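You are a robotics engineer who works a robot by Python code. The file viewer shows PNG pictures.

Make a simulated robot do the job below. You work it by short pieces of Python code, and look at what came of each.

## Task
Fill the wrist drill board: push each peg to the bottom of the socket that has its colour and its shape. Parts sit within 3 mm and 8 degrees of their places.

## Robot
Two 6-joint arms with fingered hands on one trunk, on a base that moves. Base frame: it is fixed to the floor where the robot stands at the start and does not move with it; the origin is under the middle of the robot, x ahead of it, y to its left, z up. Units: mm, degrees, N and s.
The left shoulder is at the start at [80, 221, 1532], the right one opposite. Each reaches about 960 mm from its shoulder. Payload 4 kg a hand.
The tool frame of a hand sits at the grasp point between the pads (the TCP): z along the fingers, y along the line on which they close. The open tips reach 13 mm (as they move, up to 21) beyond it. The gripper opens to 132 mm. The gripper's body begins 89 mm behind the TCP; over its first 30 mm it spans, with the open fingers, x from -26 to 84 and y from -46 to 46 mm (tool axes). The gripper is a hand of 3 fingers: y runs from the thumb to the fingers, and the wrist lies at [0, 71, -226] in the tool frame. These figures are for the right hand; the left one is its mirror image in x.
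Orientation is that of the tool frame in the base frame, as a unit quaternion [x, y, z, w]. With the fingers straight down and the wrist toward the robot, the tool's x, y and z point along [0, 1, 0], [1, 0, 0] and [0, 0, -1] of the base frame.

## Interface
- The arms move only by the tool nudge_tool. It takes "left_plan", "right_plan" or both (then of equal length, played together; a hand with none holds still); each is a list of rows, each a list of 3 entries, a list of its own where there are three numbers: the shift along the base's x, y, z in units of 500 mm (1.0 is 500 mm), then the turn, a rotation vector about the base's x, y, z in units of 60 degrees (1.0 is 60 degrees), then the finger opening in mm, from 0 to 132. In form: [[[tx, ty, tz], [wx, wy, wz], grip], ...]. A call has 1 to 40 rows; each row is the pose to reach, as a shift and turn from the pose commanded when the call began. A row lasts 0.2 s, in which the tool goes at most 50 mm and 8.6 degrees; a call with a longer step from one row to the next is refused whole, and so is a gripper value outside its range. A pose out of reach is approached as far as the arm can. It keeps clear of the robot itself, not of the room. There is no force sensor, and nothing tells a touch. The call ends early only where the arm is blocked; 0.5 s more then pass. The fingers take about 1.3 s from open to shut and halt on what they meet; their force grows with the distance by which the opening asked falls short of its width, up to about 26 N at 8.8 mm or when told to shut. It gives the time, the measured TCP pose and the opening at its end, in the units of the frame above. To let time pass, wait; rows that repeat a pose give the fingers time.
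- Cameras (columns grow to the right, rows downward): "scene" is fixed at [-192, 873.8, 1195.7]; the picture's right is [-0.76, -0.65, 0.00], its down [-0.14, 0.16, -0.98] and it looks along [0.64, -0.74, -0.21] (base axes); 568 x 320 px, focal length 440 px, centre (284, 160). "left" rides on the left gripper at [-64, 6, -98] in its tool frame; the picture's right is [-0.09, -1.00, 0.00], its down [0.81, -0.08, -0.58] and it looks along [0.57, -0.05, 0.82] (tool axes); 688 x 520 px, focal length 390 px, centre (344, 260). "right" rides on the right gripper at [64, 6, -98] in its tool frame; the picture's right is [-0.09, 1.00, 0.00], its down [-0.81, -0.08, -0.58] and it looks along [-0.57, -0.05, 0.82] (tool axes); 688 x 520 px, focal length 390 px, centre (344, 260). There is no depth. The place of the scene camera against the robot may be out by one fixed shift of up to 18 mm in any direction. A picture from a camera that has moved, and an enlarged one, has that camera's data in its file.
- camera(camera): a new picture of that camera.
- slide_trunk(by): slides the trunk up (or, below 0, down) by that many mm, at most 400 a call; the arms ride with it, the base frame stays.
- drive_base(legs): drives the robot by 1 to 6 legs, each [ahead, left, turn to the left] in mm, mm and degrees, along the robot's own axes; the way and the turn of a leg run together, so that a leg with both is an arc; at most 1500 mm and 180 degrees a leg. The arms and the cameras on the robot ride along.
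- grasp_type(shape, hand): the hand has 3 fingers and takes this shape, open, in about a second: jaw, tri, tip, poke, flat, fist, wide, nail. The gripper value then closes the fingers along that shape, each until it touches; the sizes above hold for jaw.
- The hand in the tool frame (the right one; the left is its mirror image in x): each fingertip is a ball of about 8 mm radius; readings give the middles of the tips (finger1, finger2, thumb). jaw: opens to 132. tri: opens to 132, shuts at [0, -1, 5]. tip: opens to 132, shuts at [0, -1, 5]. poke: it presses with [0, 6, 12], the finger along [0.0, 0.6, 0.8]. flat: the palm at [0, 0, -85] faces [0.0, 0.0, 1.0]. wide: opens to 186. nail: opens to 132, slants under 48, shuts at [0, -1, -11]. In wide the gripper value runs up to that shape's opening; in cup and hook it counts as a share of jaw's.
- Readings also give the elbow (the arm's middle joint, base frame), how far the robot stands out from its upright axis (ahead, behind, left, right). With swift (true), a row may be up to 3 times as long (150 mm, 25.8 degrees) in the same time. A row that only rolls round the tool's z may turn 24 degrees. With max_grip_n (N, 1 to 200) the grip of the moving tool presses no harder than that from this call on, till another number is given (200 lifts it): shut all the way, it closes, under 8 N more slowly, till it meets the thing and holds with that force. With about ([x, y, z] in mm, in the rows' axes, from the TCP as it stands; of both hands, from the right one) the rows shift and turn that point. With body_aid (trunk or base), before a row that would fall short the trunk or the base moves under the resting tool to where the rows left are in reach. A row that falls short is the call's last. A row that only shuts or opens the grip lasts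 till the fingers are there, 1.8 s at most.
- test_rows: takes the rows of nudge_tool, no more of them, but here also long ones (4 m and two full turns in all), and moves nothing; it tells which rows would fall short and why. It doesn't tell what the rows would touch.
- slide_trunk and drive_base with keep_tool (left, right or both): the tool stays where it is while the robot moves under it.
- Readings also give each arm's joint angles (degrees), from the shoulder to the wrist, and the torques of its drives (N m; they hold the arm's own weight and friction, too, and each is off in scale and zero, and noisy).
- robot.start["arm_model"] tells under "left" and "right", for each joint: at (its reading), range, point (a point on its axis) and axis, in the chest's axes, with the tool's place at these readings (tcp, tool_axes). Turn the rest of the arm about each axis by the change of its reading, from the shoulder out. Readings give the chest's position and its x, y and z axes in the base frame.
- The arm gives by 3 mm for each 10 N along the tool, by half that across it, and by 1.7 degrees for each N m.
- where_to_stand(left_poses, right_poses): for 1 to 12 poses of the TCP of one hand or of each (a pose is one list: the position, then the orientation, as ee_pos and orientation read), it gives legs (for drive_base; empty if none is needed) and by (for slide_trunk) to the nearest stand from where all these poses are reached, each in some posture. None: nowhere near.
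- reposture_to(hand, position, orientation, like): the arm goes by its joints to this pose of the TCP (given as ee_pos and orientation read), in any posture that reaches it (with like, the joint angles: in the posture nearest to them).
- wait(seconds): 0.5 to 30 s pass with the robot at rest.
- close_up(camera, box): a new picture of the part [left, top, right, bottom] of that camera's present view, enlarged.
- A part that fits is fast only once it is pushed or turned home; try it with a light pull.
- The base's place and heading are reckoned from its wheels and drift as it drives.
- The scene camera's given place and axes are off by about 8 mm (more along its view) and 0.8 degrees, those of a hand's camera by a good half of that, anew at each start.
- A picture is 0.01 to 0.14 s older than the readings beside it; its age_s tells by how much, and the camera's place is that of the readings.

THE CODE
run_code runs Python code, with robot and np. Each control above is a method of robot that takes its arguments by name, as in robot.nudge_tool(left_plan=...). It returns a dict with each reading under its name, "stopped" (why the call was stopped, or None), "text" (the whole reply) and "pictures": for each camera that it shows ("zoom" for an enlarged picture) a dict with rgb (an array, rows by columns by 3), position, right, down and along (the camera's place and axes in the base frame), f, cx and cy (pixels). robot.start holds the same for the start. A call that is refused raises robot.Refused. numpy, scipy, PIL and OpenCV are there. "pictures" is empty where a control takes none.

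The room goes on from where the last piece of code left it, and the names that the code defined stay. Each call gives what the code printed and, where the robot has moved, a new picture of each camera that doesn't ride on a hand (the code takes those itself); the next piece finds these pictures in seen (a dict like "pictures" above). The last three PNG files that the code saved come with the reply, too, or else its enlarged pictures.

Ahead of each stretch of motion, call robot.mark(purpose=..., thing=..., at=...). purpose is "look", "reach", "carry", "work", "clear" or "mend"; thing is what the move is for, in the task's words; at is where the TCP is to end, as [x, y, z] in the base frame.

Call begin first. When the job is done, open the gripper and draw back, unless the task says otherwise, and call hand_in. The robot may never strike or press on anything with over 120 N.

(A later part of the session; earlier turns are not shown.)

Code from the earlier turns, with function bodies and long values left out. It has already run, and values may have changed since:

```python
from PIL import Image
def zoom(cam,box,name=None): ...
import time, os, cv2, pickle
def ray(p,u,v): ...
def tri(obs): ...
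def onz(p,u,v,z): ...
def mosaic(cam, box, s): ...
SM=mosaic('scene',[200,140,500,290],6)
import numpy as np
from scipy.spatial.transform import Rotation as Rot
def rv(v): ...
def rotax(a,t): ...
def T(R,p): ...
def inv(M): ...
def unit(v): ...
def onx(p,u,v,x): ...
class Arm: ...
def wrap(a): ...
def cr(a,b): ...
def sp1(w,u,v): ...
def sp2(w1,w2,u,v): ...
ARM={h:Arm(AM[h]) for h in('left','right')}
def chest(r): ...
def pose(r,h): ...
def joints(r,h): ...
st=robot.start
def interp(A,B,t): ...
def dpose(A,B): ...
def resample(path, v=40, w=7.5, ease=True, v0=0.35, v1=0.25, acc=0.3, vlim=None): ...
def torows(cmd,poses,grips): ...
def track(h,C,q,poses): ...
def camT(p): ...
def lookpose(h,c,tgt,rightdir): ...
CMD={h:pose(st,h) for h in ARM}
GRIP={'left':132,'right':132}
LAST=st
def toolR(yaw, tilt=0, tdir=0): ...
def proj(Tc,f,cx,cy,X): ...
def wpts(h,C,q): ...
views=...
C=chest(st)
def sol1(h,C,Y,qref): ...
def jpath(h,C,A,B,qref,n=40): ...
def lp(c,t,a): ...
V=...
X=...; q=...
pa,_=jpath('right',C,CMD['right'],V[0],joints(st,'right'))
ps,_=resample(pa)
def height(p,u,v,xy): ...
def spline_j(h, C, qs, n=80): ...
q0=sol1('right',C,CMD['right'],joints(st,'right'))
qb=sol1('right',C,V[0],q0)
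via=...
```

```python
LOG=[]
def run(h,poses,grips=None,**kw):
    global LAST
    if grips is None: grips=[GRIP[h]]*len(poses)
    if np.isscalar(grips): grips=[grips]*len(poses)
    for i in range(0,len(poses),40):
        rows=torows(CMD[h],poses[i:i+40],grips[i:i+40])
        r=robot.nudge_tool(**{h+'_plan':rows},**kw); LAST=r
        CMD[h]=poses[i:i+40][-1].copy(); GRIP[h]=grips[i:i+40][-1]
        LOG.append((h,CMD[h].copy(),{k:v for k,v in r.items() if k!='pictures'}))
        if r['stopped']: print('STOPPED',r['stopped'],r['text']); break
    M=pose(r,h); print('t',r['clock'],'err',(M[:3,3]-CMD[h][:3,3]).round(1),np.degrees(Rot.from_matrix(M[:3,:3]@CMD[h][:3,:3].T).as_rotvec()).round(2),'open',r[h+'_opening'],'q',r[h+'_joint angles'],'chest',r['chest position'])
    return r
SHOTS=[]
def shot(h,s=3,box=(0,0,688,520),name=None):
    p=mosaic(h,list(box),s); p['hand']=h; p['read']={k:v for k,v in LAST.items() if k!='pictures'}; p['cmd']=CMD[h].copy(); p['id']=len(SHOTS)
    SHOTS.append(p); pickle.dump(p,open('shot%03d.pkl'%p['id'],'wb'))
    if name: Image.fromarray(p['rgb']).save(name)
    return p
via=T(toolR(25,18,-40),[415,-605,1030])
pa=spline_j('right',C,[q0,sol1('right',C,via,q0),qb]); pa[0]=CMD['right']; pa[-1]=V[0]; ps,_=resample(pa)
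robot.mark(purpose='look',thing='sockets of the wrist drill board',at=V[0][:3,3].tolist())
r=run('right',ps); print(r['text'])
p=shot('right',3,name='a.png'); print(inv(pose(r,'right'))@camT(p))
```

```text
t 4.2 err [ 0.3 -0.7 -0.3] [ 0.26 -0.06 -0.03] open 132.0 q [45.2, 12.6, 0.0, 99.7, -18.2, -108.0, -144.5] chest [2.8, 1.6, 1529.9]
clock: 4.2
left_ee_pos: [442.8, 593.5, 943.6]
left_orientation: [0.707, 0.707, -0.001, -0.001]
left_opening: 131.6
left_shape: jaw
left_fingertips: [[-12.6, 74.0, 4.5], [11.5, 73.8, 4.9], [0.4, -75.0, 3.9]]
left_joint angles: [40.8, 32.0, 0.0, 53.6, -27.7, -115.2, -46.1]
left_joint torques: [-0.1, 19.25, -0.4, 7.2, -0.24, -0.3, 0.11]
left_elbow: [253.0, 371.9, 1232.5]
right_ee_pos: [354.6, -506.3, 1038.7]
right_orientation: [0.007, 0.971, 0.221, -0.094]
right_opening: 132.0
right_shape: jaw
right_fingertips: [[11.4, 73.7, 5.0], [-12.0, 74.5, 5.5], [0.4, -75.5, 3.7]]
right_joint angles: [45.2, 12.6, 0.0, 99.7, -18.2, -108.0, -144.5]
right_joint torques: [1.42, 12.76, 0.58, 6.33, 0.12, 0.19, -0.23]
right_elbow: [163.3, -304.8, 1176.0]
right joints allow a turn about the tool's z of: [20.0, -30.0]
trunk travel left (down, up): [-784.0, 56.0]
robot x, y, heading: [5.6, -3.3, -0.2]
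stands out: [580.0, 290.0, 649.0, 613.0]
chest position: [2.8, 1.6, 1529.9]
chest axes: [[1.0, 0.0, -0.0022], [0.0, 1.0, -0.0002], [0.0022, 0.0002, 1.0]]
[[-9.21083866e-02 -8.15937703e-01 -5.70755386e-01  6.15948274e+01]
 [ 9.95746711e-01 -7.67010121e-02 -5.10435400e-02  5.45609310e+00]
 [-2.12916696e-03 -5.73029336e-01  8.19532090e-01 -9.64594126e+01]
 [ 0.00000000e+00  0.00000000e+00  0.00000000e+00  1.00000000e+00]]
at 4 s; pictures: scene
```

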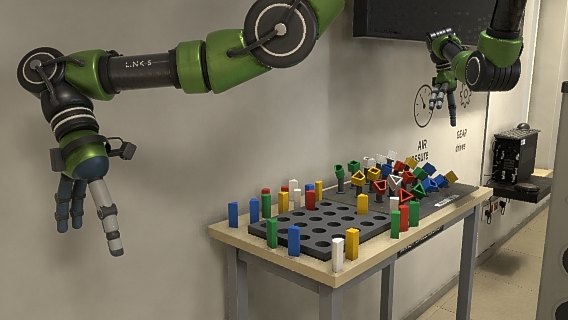

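View /workdir/runs/start0/a.png

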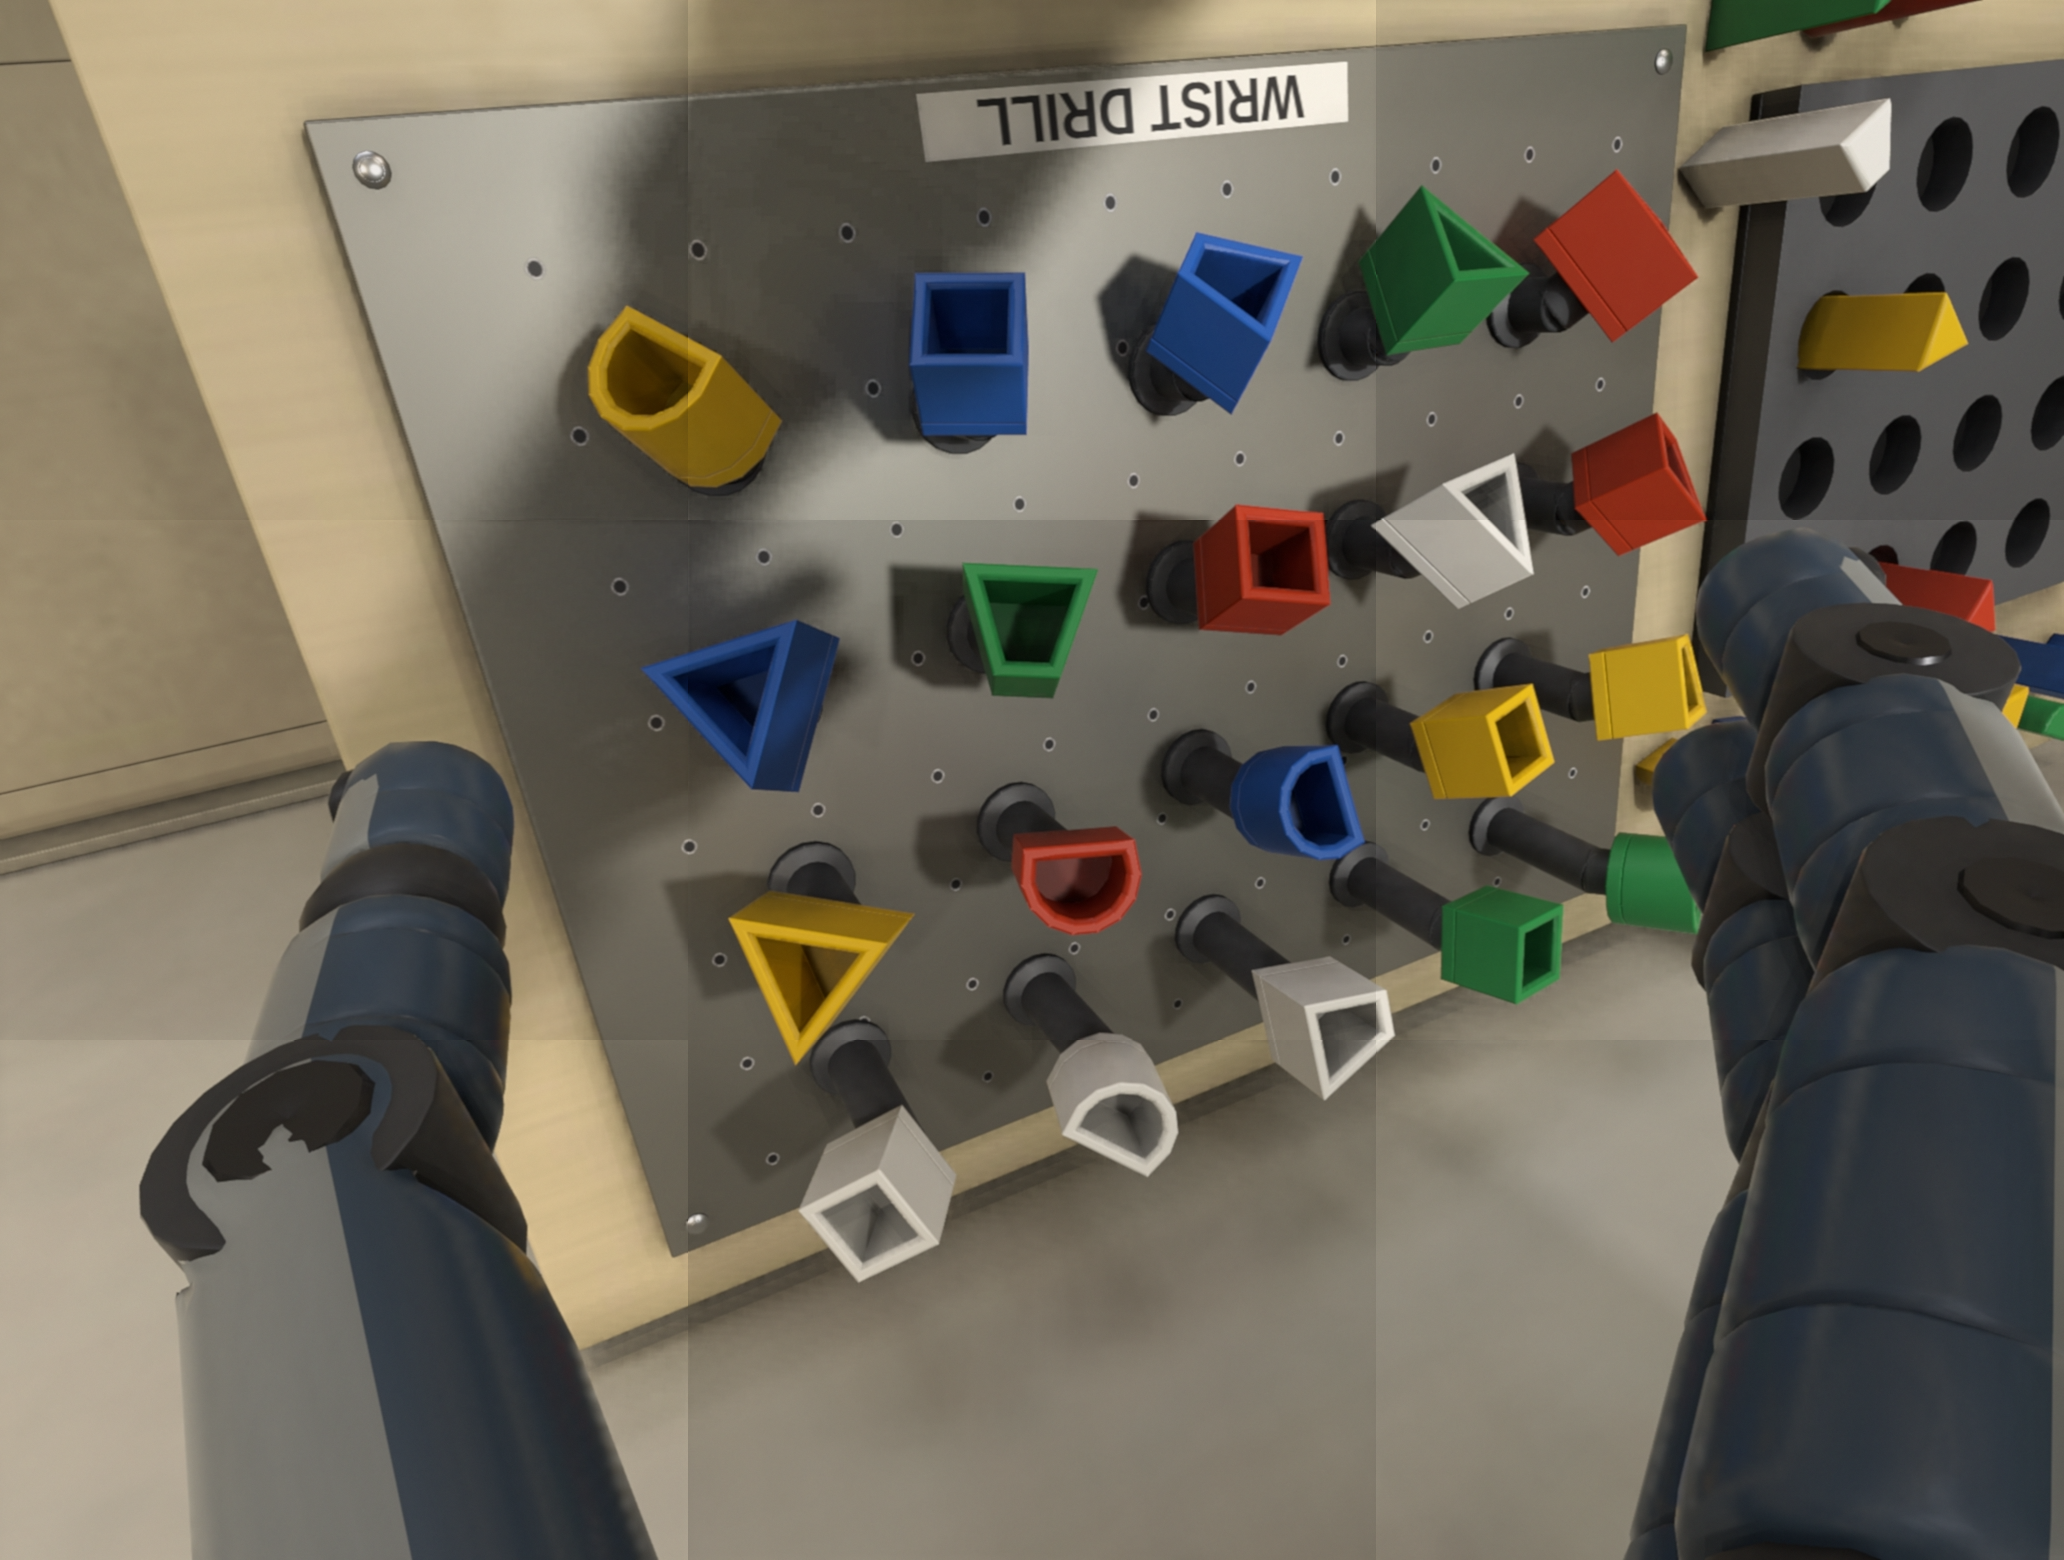

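```python
def go(h,Y,grip=None,**kw):
    C=chest(LAST); pa,q=jpath(h,C,CMD[h],Y,joints(LAST,h)); pa[0]=CMD[h]; pa[-1]=Y; ps,_=resample(pa)
    return run(h,ps,grip,**kw)
V[2]=lp([310,-170,1080],[440,-330,870],-25)
for k,n in((1,'b.png'),(2,'c.png')):
    robot.mark(purpose='look',thing='sockets of the wrist drill board',at=V[k][:3,3].tolist())
    r=go('right',V[k]); p=shot('right',3,name=n); print((inv(pose(r,'right'))@camT(p))[:3,3],(inv(CMD['right'])@camT(p))[:3,3],(inv(chest(r)@ARM['right'].fk(joints(r,'right')))@camT(p))[:3,3])
```

```text
t 7.0 err [-0.8 -0.3  1.7] [ 0.08 -0.3   0.  ] open 132.0 q [42.6, -19.9, 0.0, 126.3, -12.2, -104.8, -88.7] chest [2.1, 0.7, 1530.8]
[ 62.53081763   5.58187546 -95.74711229] [ 62.96102731   5.16271485 -97.46837879] [ 60.6131136    7.56937589 -95.33528101]
t 8.6 err [  0.  -64.3   3.2] [-4.6  -0.5  20.51] open 132.0 q [23.7, -23.6, 0.0, 128.1, -5.4, -105.9, -46.2] chest [2.2, 0.8, 1530.8]
[ 63.83722851   5.97666652 -95.20408454] [ -15.93948718  -10.24324664 -108.16611178] [ 62.89767076   8.84735252 -94.26266792]
at 9 s; pictures: scene
```

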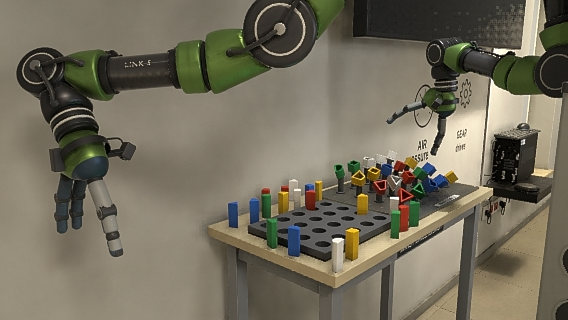

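View /workdir/runs/start0/b.png

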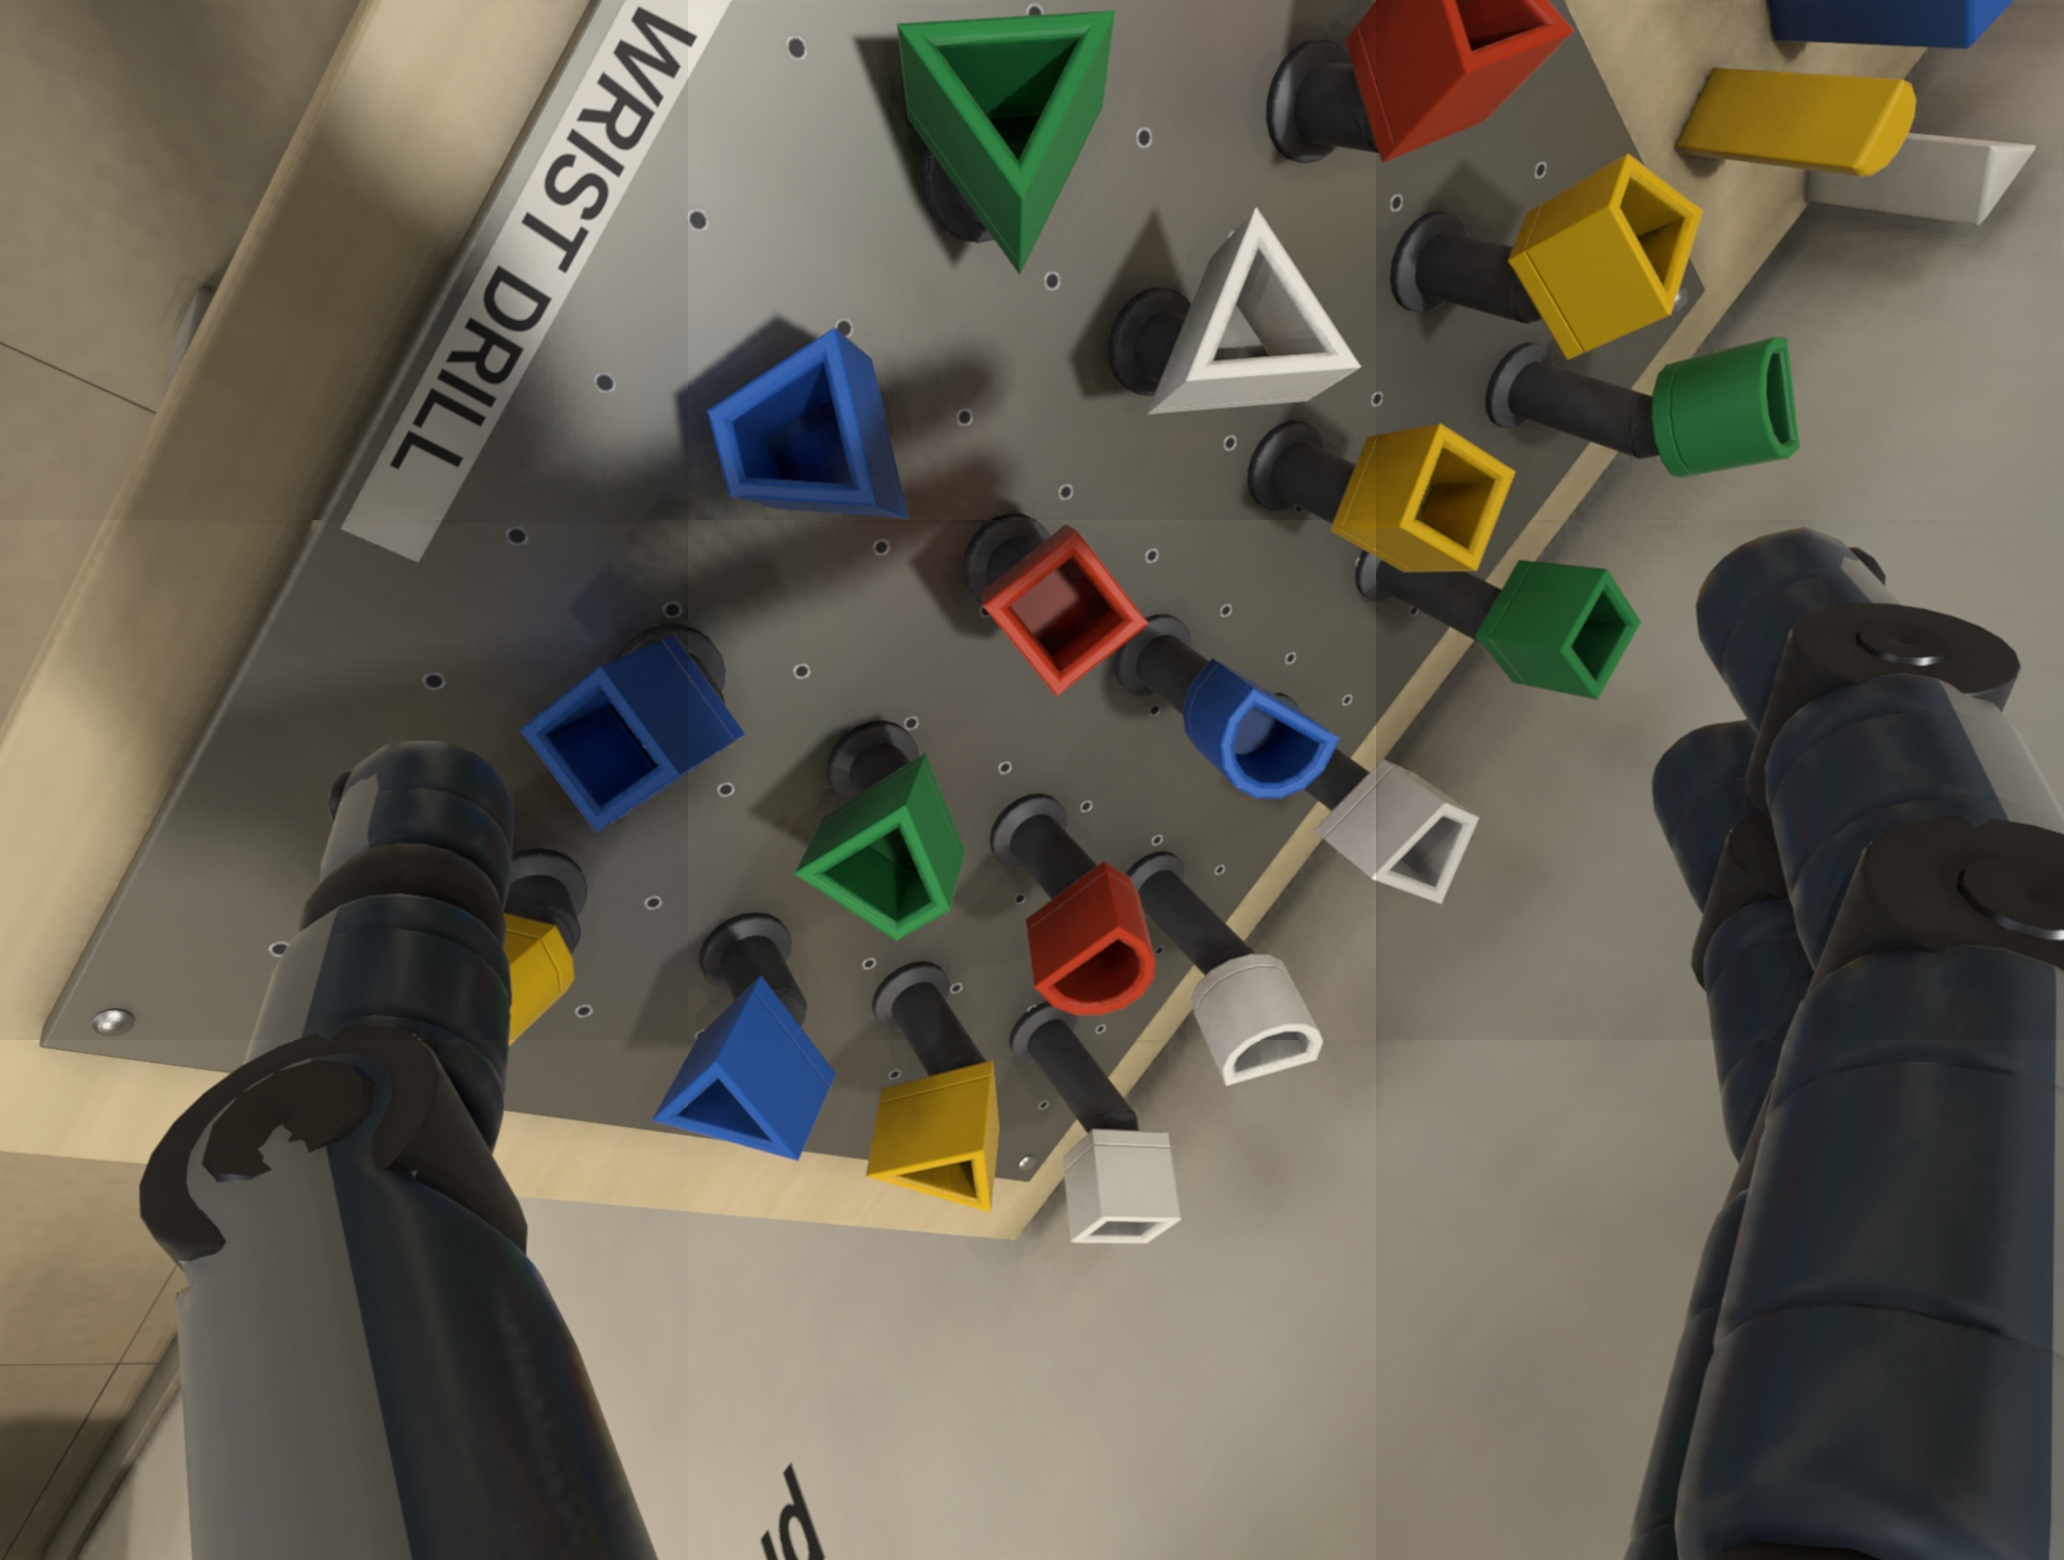

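View /workdir/runs/start0/c.png

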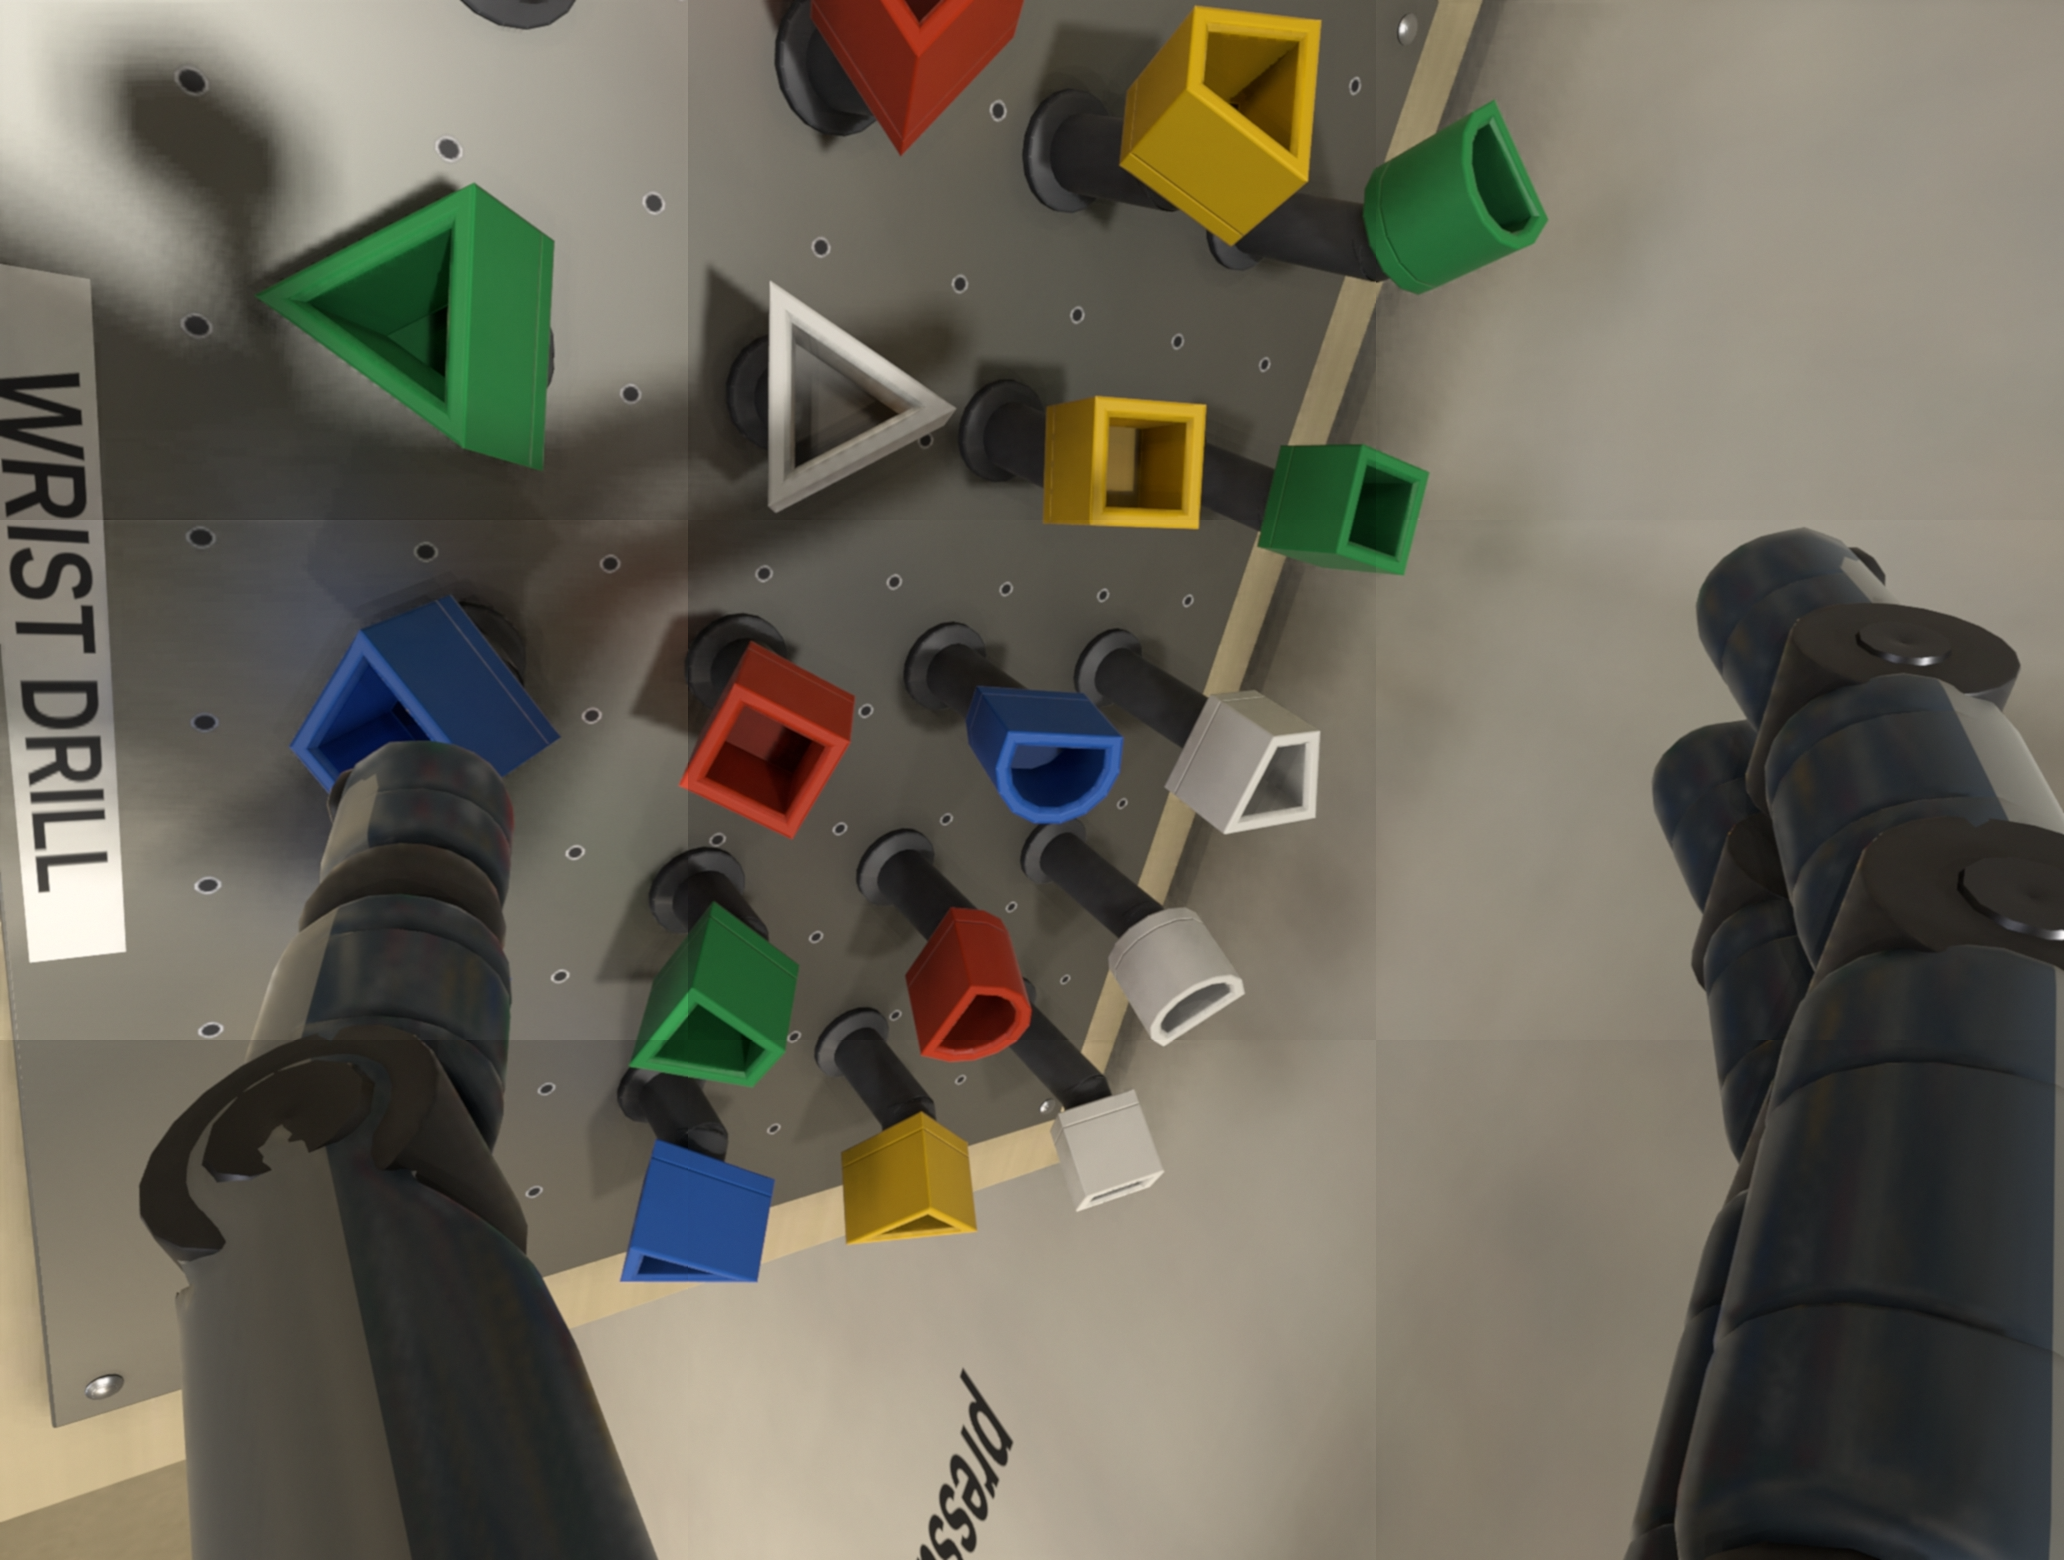

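```python
print(LAST['text']); print(LAST.keys())
pa,q=jpath('right',C,V[1],V[2],joints(LOG[1][2],'right')); pa[0]=V[1]; pa[-1]=V[2]; ps,_=resample(pa)
for X in ps: print(X[:3,3].round(1),np.round(dpose(X,pose(LAST,'right')),1),np.degrees(sol1('right',C,X,q)).round(1))
```

```text
clock: 8.6
left_ee_pos: [442.0, 594.1, 941.8]
left_orientation: [0.707, 0.707, -0.001, 0.0]
left_opening: 131.6
left_shape: jaw
left_fingertips: [[-12.6, 74.0, 4.5], [11.5, 73.8, 4.9], [0.4, -75.0, 3.9]]
left_joint angles: [40.8, 32.2, 0.0, 53.3, -27.6, -115.1, -46.0]
left_joint torques: [-0.35, 19.49, -0.36, 7.45, -0.3, -0.36, 0.1]
left_elbow: [256.0, 371.0, 1235.9]
right_ee_pos: [359.5, -294.2, 997.7]
right_orientation: [0.532, 0.79, 0.238, 0.19]
right_opening: 132.0
right_shape: jaw
right_fingertips: [[11.4, 73.7, 5.0], [-12.0, 74.5, 5.5], [0.4, -75.5, 3.7]]
right_joint angles: [23.7, -23.6, 0.0, 128.1, -5.4, -105.9, -46.2]
right_joint torques: [1.53, 0.81, 0.61, 6.11, 0.39, 0.29, -0.14]
right_elbow: [-27.8, -172.9, 1172.4]
right hand out of reach, approached as far as the arm can: row 5 (row 5: the arm would meet the robot's body; short by 23.0 mm and 7.0 degrees)
right joints allow a turn about the tool's z of: [20.0, 0.0]
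trunk travel left (down, up): [-784.0, 56.0]
robot x, y, heading: [5.6, -3.3, -0.2]
stands out: [580.0, 290.0, 650.0, 368.0]
chest position: [2.2, 0.8, 1530.8]
chest axes: [[1.0, 0.0, -0.0017], [0.0, 1.0, -0.0009], [0.0017, 0.0009, 1.0]]
dict_keys(['stopped', 'text', 'clock', 'left_ee_pos', 'left_orientation', 'left_opening', 'left_shape', 'left_fingertips', 'left_joint angles', 'left_joint torques', 'left_elbow', 'right_ee_pos', 'right_orientation', 'right_opening', 'right_shape', 'right_fingertips', 'right_joint angles', 'right_joint torques', 'right_elbow', 'right hand out of reach, approached as far as the arm can', "right joints allow a turn about the tool's z of", 'trunk travel left (down, up)', 'robot x, y, heading', 'stands out', 'chest position', 'chest axes', 'pictures'])
[ 314.9 -352.7  993.6] [73.7 19.3] [  38.9  -20.3  126.1  -11.4 -104.9  -81.6]
[ 331.8 -335.7  994.4] [50.  13.9] [  34.4  -21.2  126.6   -9.7 -105.2  -71.4]
[ 348.6 -313.5  995.6] [22.3  7. ] [  28.6  -22.3  127.1   -7.5 -105.5  -58.4]
[ 360.  -291.2  996.5] [3.3 0.2] [  22.6  -23.5  127.7   -5.2 -105.9  -45.1]
[ 365.5 -269.5  996.7] [25.5  7.1] [  16.6  -24.6  128.3   -3.  -106.2  -31.7]
[ 365.5 -250.1  996.1] [44.5 13.6] [  11.   -25.7  128.9   -0.8 -106.6  -19.2]
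[ 362.4 -237.1  995.2] [57.2 18.3] [   7.   -26.5  129.3    0.7 -106.8  -10.2]
[ 359.5 -229.9  994.5] [64.4 21. ] [   4.7  -27.   129.5    1.6 -107.    -5. ]
at 9 s; pictures: none, as the robot has not moved
```

```python
A_,B_,C_=SHOTS[:3]
print(tri([(A_,371,170),(B_,113,1021),(C_,104,1386)]))
print(tri([(A_,697,1223),(B_,1027,1163),(C_,1047,1107)]))
print(tri([(B_,1680,297),(C_,1406,29)]))
vis=r'''
import cv2
from scipy import ndimage as ndi
def ortho(p,Tc,z,x0,x1,y0,y1,res=0.25):
    xs=np.arange(x0,x1,res); ys=np.arange(y0,y1,res); X,Y=np.meshgrid(xs,ys)
    P=np.stack([X,Y,np.full_like(X,z)],-1).reshape(-1,3); uv=proj(Tc,p['f'],p['cx'],p['cy'],P)-0.5
    return cv2.remap(p['rgb'],uv[:,0].reshape(X.shape).astype(np.float32),uv[:,1].reshape(X.shape).astype(np.float32),cv2.INTER_LINEAR)
'''
exec(vis)
```

```text
(array([ 275.09444636, -553.44673147,  818.29280527]), [np.float64(0.8986268576485548), np.float64(1.4238999754415111), np.float64(0.6153830278752063)])
(array([ 577.35656109, -562.39186685,  819.68392977]), [np.float64(0.7305485645549081), np.float64(1.6419488284274046), np.float64(0.9777980708788446)])
(array([ 593.84287266, -172.32817648,  814.11512695]), [np.float64(0.7793932295967889), np.float64(0.7793932295966318)])
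at 9 s; pictures: none, as the robot has not moved
```

```python
ims=[ortho(p,camT(p),815,240,640,-600,-140,0.6) for p in SHOTS[:3]]
Image.fromarray(np.hstack(ims)).save('o.png')
```

```text
at 9 s; pictures: none, as the robot has not moved
```

View /workdir/runs/start0/o.png

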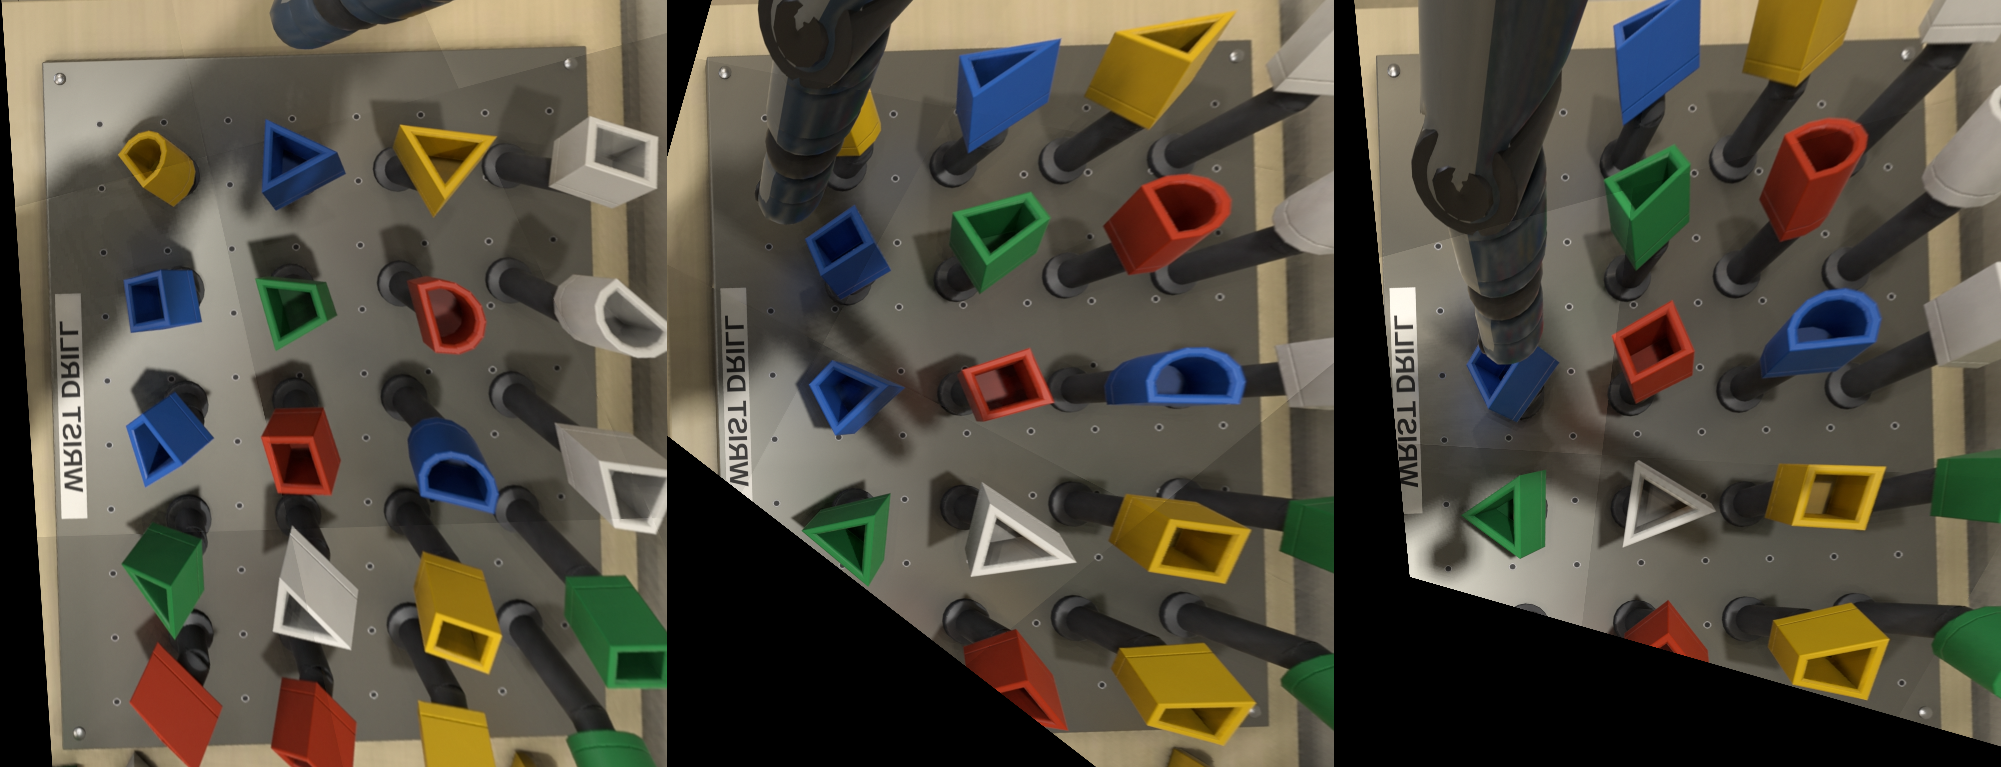

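```python
vis=r'''
import cv2
from scipy import ndimage as ndi
from scipy.optimize import least_squares
def proj(Tc,f,cx,cy,X):
    Y=(np.atleast_2d(X)-Tc[:3,3])@Tc[:3,:3]; return np.c_[f*Y[:,0]/Y[:,2]+cx,f*Y[:,1]/Y[:,2]+cy]
def pj(p,Tc,X): return proj(Tc,p['f'],p['cx'],p['cy'],X)
def tf(M,X): return np.asarray(X)@M[:3,:3].T+M[:3,3]
def dT(x): return T(rv(x[3:6]),x[:3])
def logT(M): return np.r_[M[:3,3],Rot.from_matrix(M[:3,:3]).as_rotvec()]
def patch(p,Tc,M,half,res):
    g=np.arange(-half,half+1e-6,res); X,Y=np.meshgrid(g,g)
    P=tf(M,np.stack([X,Y,0*X],-1).reshape(-1,3))
    if ((P-Tc[:3,3])@Tc[:3,2]).min()<20: return None
    uv=pj(p,Tc,P)-0.5; H,W=p['rgb'].shape[:2]
    if uv.min()<0 or uv[:,0].max()>W-1 or uv[:,1].max()>H-1: return None
    return cv2.remap(p['rgb'],uv[:,0].reshape(X.shape).astype(np.float32),uv[:,1].reshape(X.shape).astype(np.float32),cv2.INTER_LINEAR).astype(np.float32)
def dot_template(res):
    g=np.arange(-2.8,2.8+1e-6,res); X,Y=np.meshgrid(g,g); r=np.hypot(X,Y)
    t=np.where(r<1.45,-1.0,np.where(r<2.0,0.9,0.0)); return ndi.gaussian_filter(t,0.15/res).astype(np.float32)
def find_dots(p,Tc,TB,pitch,search=4,thr=0.72):
    res=0.1; tp=dot_template(res); out=[]
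    for i in range(7):
        for j in range(10):
            M=TB@T(np.eye(3),[i*pitch,j*pitch,0]); im=patch(p,Tc,M,2.8+search,res)
            if im is None: continue
            c=cv2.matchTemplate(im.mean(2),tp,cv2.TM_CCOEFF_NORMED); b,a=np.unravel_index(c.argmax(),c.shape)
            if c[b,a]<thr or min(a,b)==0 or max(a,b)==c.shape[0]-1: continue
            da=0.5*(c[b,a-1]-c[b,a+1])/(c[b,a-1]-2*c[b,a]+c[b,a+1]); db=0.5*(c[b-1,a]-c[b+1,a])/(c[b-1,a]-2*c[b,a]+c[b+1,a])
            X=tf(M,[(a+da)*res-search,(b+db)*res-search,0]); out.append([i,j,*pj(p,Tc,X)[0],c[b,a]])
    return np.array(out).reshape(-1,5)
'''
open('lib3.py','w').write(vis); exec(vis)
TB=T(rv([0,0,np.radians(-1.75)]),[300,-527,815]); pitch=38.6
D={}
for p in SHOTS[:3]:
    d=find_dots(p,camT(p),TB,pitch,7); D[p['id']]=d
    X=tf(TB,np.c_[d[:,:2]*pitch,0*d[:,0]])
    for fr in(0,1):
        s=least_squares(lambda x:(proj(camT(p)@dT(x),p['f']*(1+fr*x[6]),p['cx'],p['cy'],X)-d[:,2:4]).ravel(),np.zeros(7),loss='soft_l1',f_scale=0.5)
        e=s.fun.reshape(-1,2); print(p['id'],len(d),d[:,4].mean().round(2),s.x[:3].round(2),np.degrees(s.x[3:6]).round(2),s.x[6].round(4),np.median(np.hypot(*e.T)).round(2),np.hypot(*e.T).max().round(2))
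```

```text
0 42 0.84 [-0.56  1.57 -0.7 ] [ 0.07 -0.08  0.06] 0.0 0.03 0.13
0 42 0.84 [-0.55  1.57 -0.69] [ 0.07 -0.08  0.06] -0.0 0.03 0.13
1 29 0.83 [ 2.23 -0.31 -0.12] [0.18 0.08 0.12] 0.0 0.05 0.83
1 29 0.83 [ 2.23 -0.31 -0.13] [0.18 0.08 0.12] 0.0 0.05 0.84
2 33 0.83 [ 0.22 -0.69 -0.53] [0.25 0.01 0.11] 0.0 0.04 0.26
2 33 0.83 [ 0.23 -0.7  -0.58] [0.25 0.01 0.11] 0.0002 0.04 0.27
at 9 s; pictures: none, as the robot has not moved
```

```python
import itertools
CAM={}
def solve_dots(p,Tc,TB,pitch,d):
    X=tf(TB,np.c_[d[:,:2]*pitch,0*d[:,0]])
    s=least_squares(lambda x:(pj(p,Tc@dT(x),X)-d[:,2:4]).ravel(),np.zeros(6),loss='cauchy',f_scale=0.2); return Tc@dT(s.x)
for p in SHOTS[:3]: CAM[p['id']]=solve_dots(p,camT(p),TB,pitch,D[p['id']])
def withT(p,Tc):
    q=dict(p); q.update(position=Tc[:3,3],right=Tc[:3,0],down=Tc[:3,1],along=Tc[:3,2]); return q
CO={0:{'yD':[(628,306),(722,356),(624,425)],'bS':[(916,273),(1025,273),(1027,363),(911,361)],'bP':[(1197,233),(1301,257),(1263,322),(1179,275)],'gT':[(1422,186),(1527,270),(1451,276)],
'wT':[(1514,455),(1532,573),(1444,486)],'rS':[(1238,506),(1324,515),(1330,607),(1243,601)],'gP':[(963,563),(1097,569),(1059,679),(990,676)],'bT':[(797,620),(751,790),(642,669)],
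'yS':[(1533,685),(1553,762),(1507,796),(1487,719)],'bD':[(1338,746),(1363,844),(1281,810)],'rD':[(1019,852),(1135,841),(1082,934)],'yT':[(730,918),(896,942),(797,1064)],
'gS':[(1562,903),(1561,975),(1517,1003),(1518,928)],'wP':[(1307,1006),(1385,990),(1394,1036),(1325,1098)],'wD':[(1063,1135),(1147,1175),(1143,1087)],'wS':[(877,1171),(939,1243),(859,1281),(800,1211)]},
1:{'gT':[(898,24),(1113,11),(1021,204)],'bP':[(836,328),(709,412),(730,497),(875,506)],'bS':[(601,667),(522,733),(597,830),(679,773)],'wT':[(1256,208),(1360,367),(1186,379)],
'rS':[(1070,526),(1148,623),(1059,695),(984,608)],'gP':[(903,805),(797,873),(895,939),(949,907)],'bT':[(718,1063),(654,1121),(798,1160)],'yP':[(1628,155),(1702,211),(1668,312),(1609,227)],
'yS':[(1441,424),(1515,472),(1477,570),(1401,526)],'bD':[(1252,688),(1339,738),(1250,793)],'rD':[(1035,986),(1127,924),(1127,1006)],'yT':[(866,1174),(984,1148),(990,1210)],
'gS':[(1606,568),(1640,621),(1598,698),(1561,650)],'wP':[(1447,804),(1478,817),(1441,903),(1374,878)],'wD':[(1226,1084),(1313,1059),(1270,1026)],'wS':[(1101,1215),(1180,1218),(1147,1241),(1072,1242)],'gD':[(1787,338),(1799,447),(1768,400)]},
2:{'yP':[(1196,6),(1321,20),(1308,180),(1190,93)],'gD':[(1494,101),(1548,217),(1473,200)]}}
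RIM={}
for k in sorted(set(CO[0])|set(CO[1])):
    vs=[i for i in CO if k in CO[i]]
    if len(vs)<2: continue
    a,b=[withT(SHOTS[i],CAM[i]) for i in vs[:2]]; ca,cb=CO[vs[0]][k],CO[vs[1]][k]
    best=min(([tri([(a,*u),(b,*w)]) for u,w in zip(ca,pm)] for pm in itertools.permutations(cb)),key=lambda L:sum(x[1][0] for x in L))
    P=np.array([x[0] for x in best]); RIM[k]=P
    n=unit(np.cross(P[1]-P[0],P[2]-P[0])); n*=np.sign(n[2])
    print(k,P.mean(0).round(1),n.round(2),np.linalg.norm(P-np.roll(P,-1,0),axis=1).round(1),max(x[1][0] for x in best).round(2))
def crop(p,u,v,h,s,name=None):
    im=Image.fromarray(p['rgb']).crop((u-h,v-h,u+h,v+h)).resize((int(2*h*s),int(2*h*s)),Image.BICUBIC); return np.array(im)
z1=zoom('right',[80,50,200,165],'z1.png'); z2=zoom('right',[310,215,400,285],'z2.png');z3=zoom('right',[340,115,420,185],'z3.png')
```

```text
bD [ 472.4 -359.4  882.9] [ 0.46 -0.88  0.09] [52.5 37.3 75.4] 1.26
bP [ 326.7 -359.8  856.2] [-0.74  0.09  0.66] [30.  34.8 28.1 16.9] 2.33
bS [ 325.7 -436.   856.4] [-0.69 -0.2   0.69] [26.5 26.6 27.3 25.5] 0.33
bT [ 396.5 -515.3  868.7] [-0.45 -0.49  0.75] [40.8 40.  40.7] 0.33
gD [ 550.7 -209.2  894. ] [0.02 0.53 0.85] [30.1 34.2 29.7] 0.55
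gP [ 398.6 -438.8  870. ] [-0.47 -0.26  0.84] [34.1 30.3 17.4 29.8] 0.26
gS [ 546.2 -288.1  896.6] [-0.14  0.23  0.96] [25.2 25.6 25.9 26.5] 0.16
gT [ 330.2 -282.2  856.1] [-0.68  0.27  0.68] [39.8 41.6 41.3] 0.77
rD [ 467.3 -440.3  882.7] [-0.43 -0.24  0.87] [32.1 28.7 27.2] 0.91
rS [ 399.9 -360.8  870.7] [-0.5   0.08  0.86] [27.2 28.  26.6 26.9] 1.1
wD [ 544.5 -445.5  895.1] [-0.18 -0.19  0.96] [29.2 27.2 26.6] 0.45
wP [ 544.1 -364.4  897.6] [-0.05  0.01  1.  ] [29.5 17.4 29.8 34.3] 0.29
wS [ 540.3 -519.7  893.8] [-0.12 -0.52  0.85] [26.4 27.1 27.1 25.1] 0.17
wT [ 402.4 -283.6  870.2] [-0.5   0.26  0.83] [40.5 40.  40.2] 0.3
yP [ 478.3 -208.9  880.4] [-0.24  0.5   0.83] [30.5 34.6 26.9 16.3] 1.63
yS [ 474.7 -285.8  883.8] [-0.27  0.24  0.93] [26.7 26.5 26.2 26.4] 0.52
yT [ 467.8 -516.8  881.8] [-0.27 -0.51  0.81] [42.7 42.8 40.7] 0.6
at 9 s; pictures: z1.png, z2.png, z3.png
```

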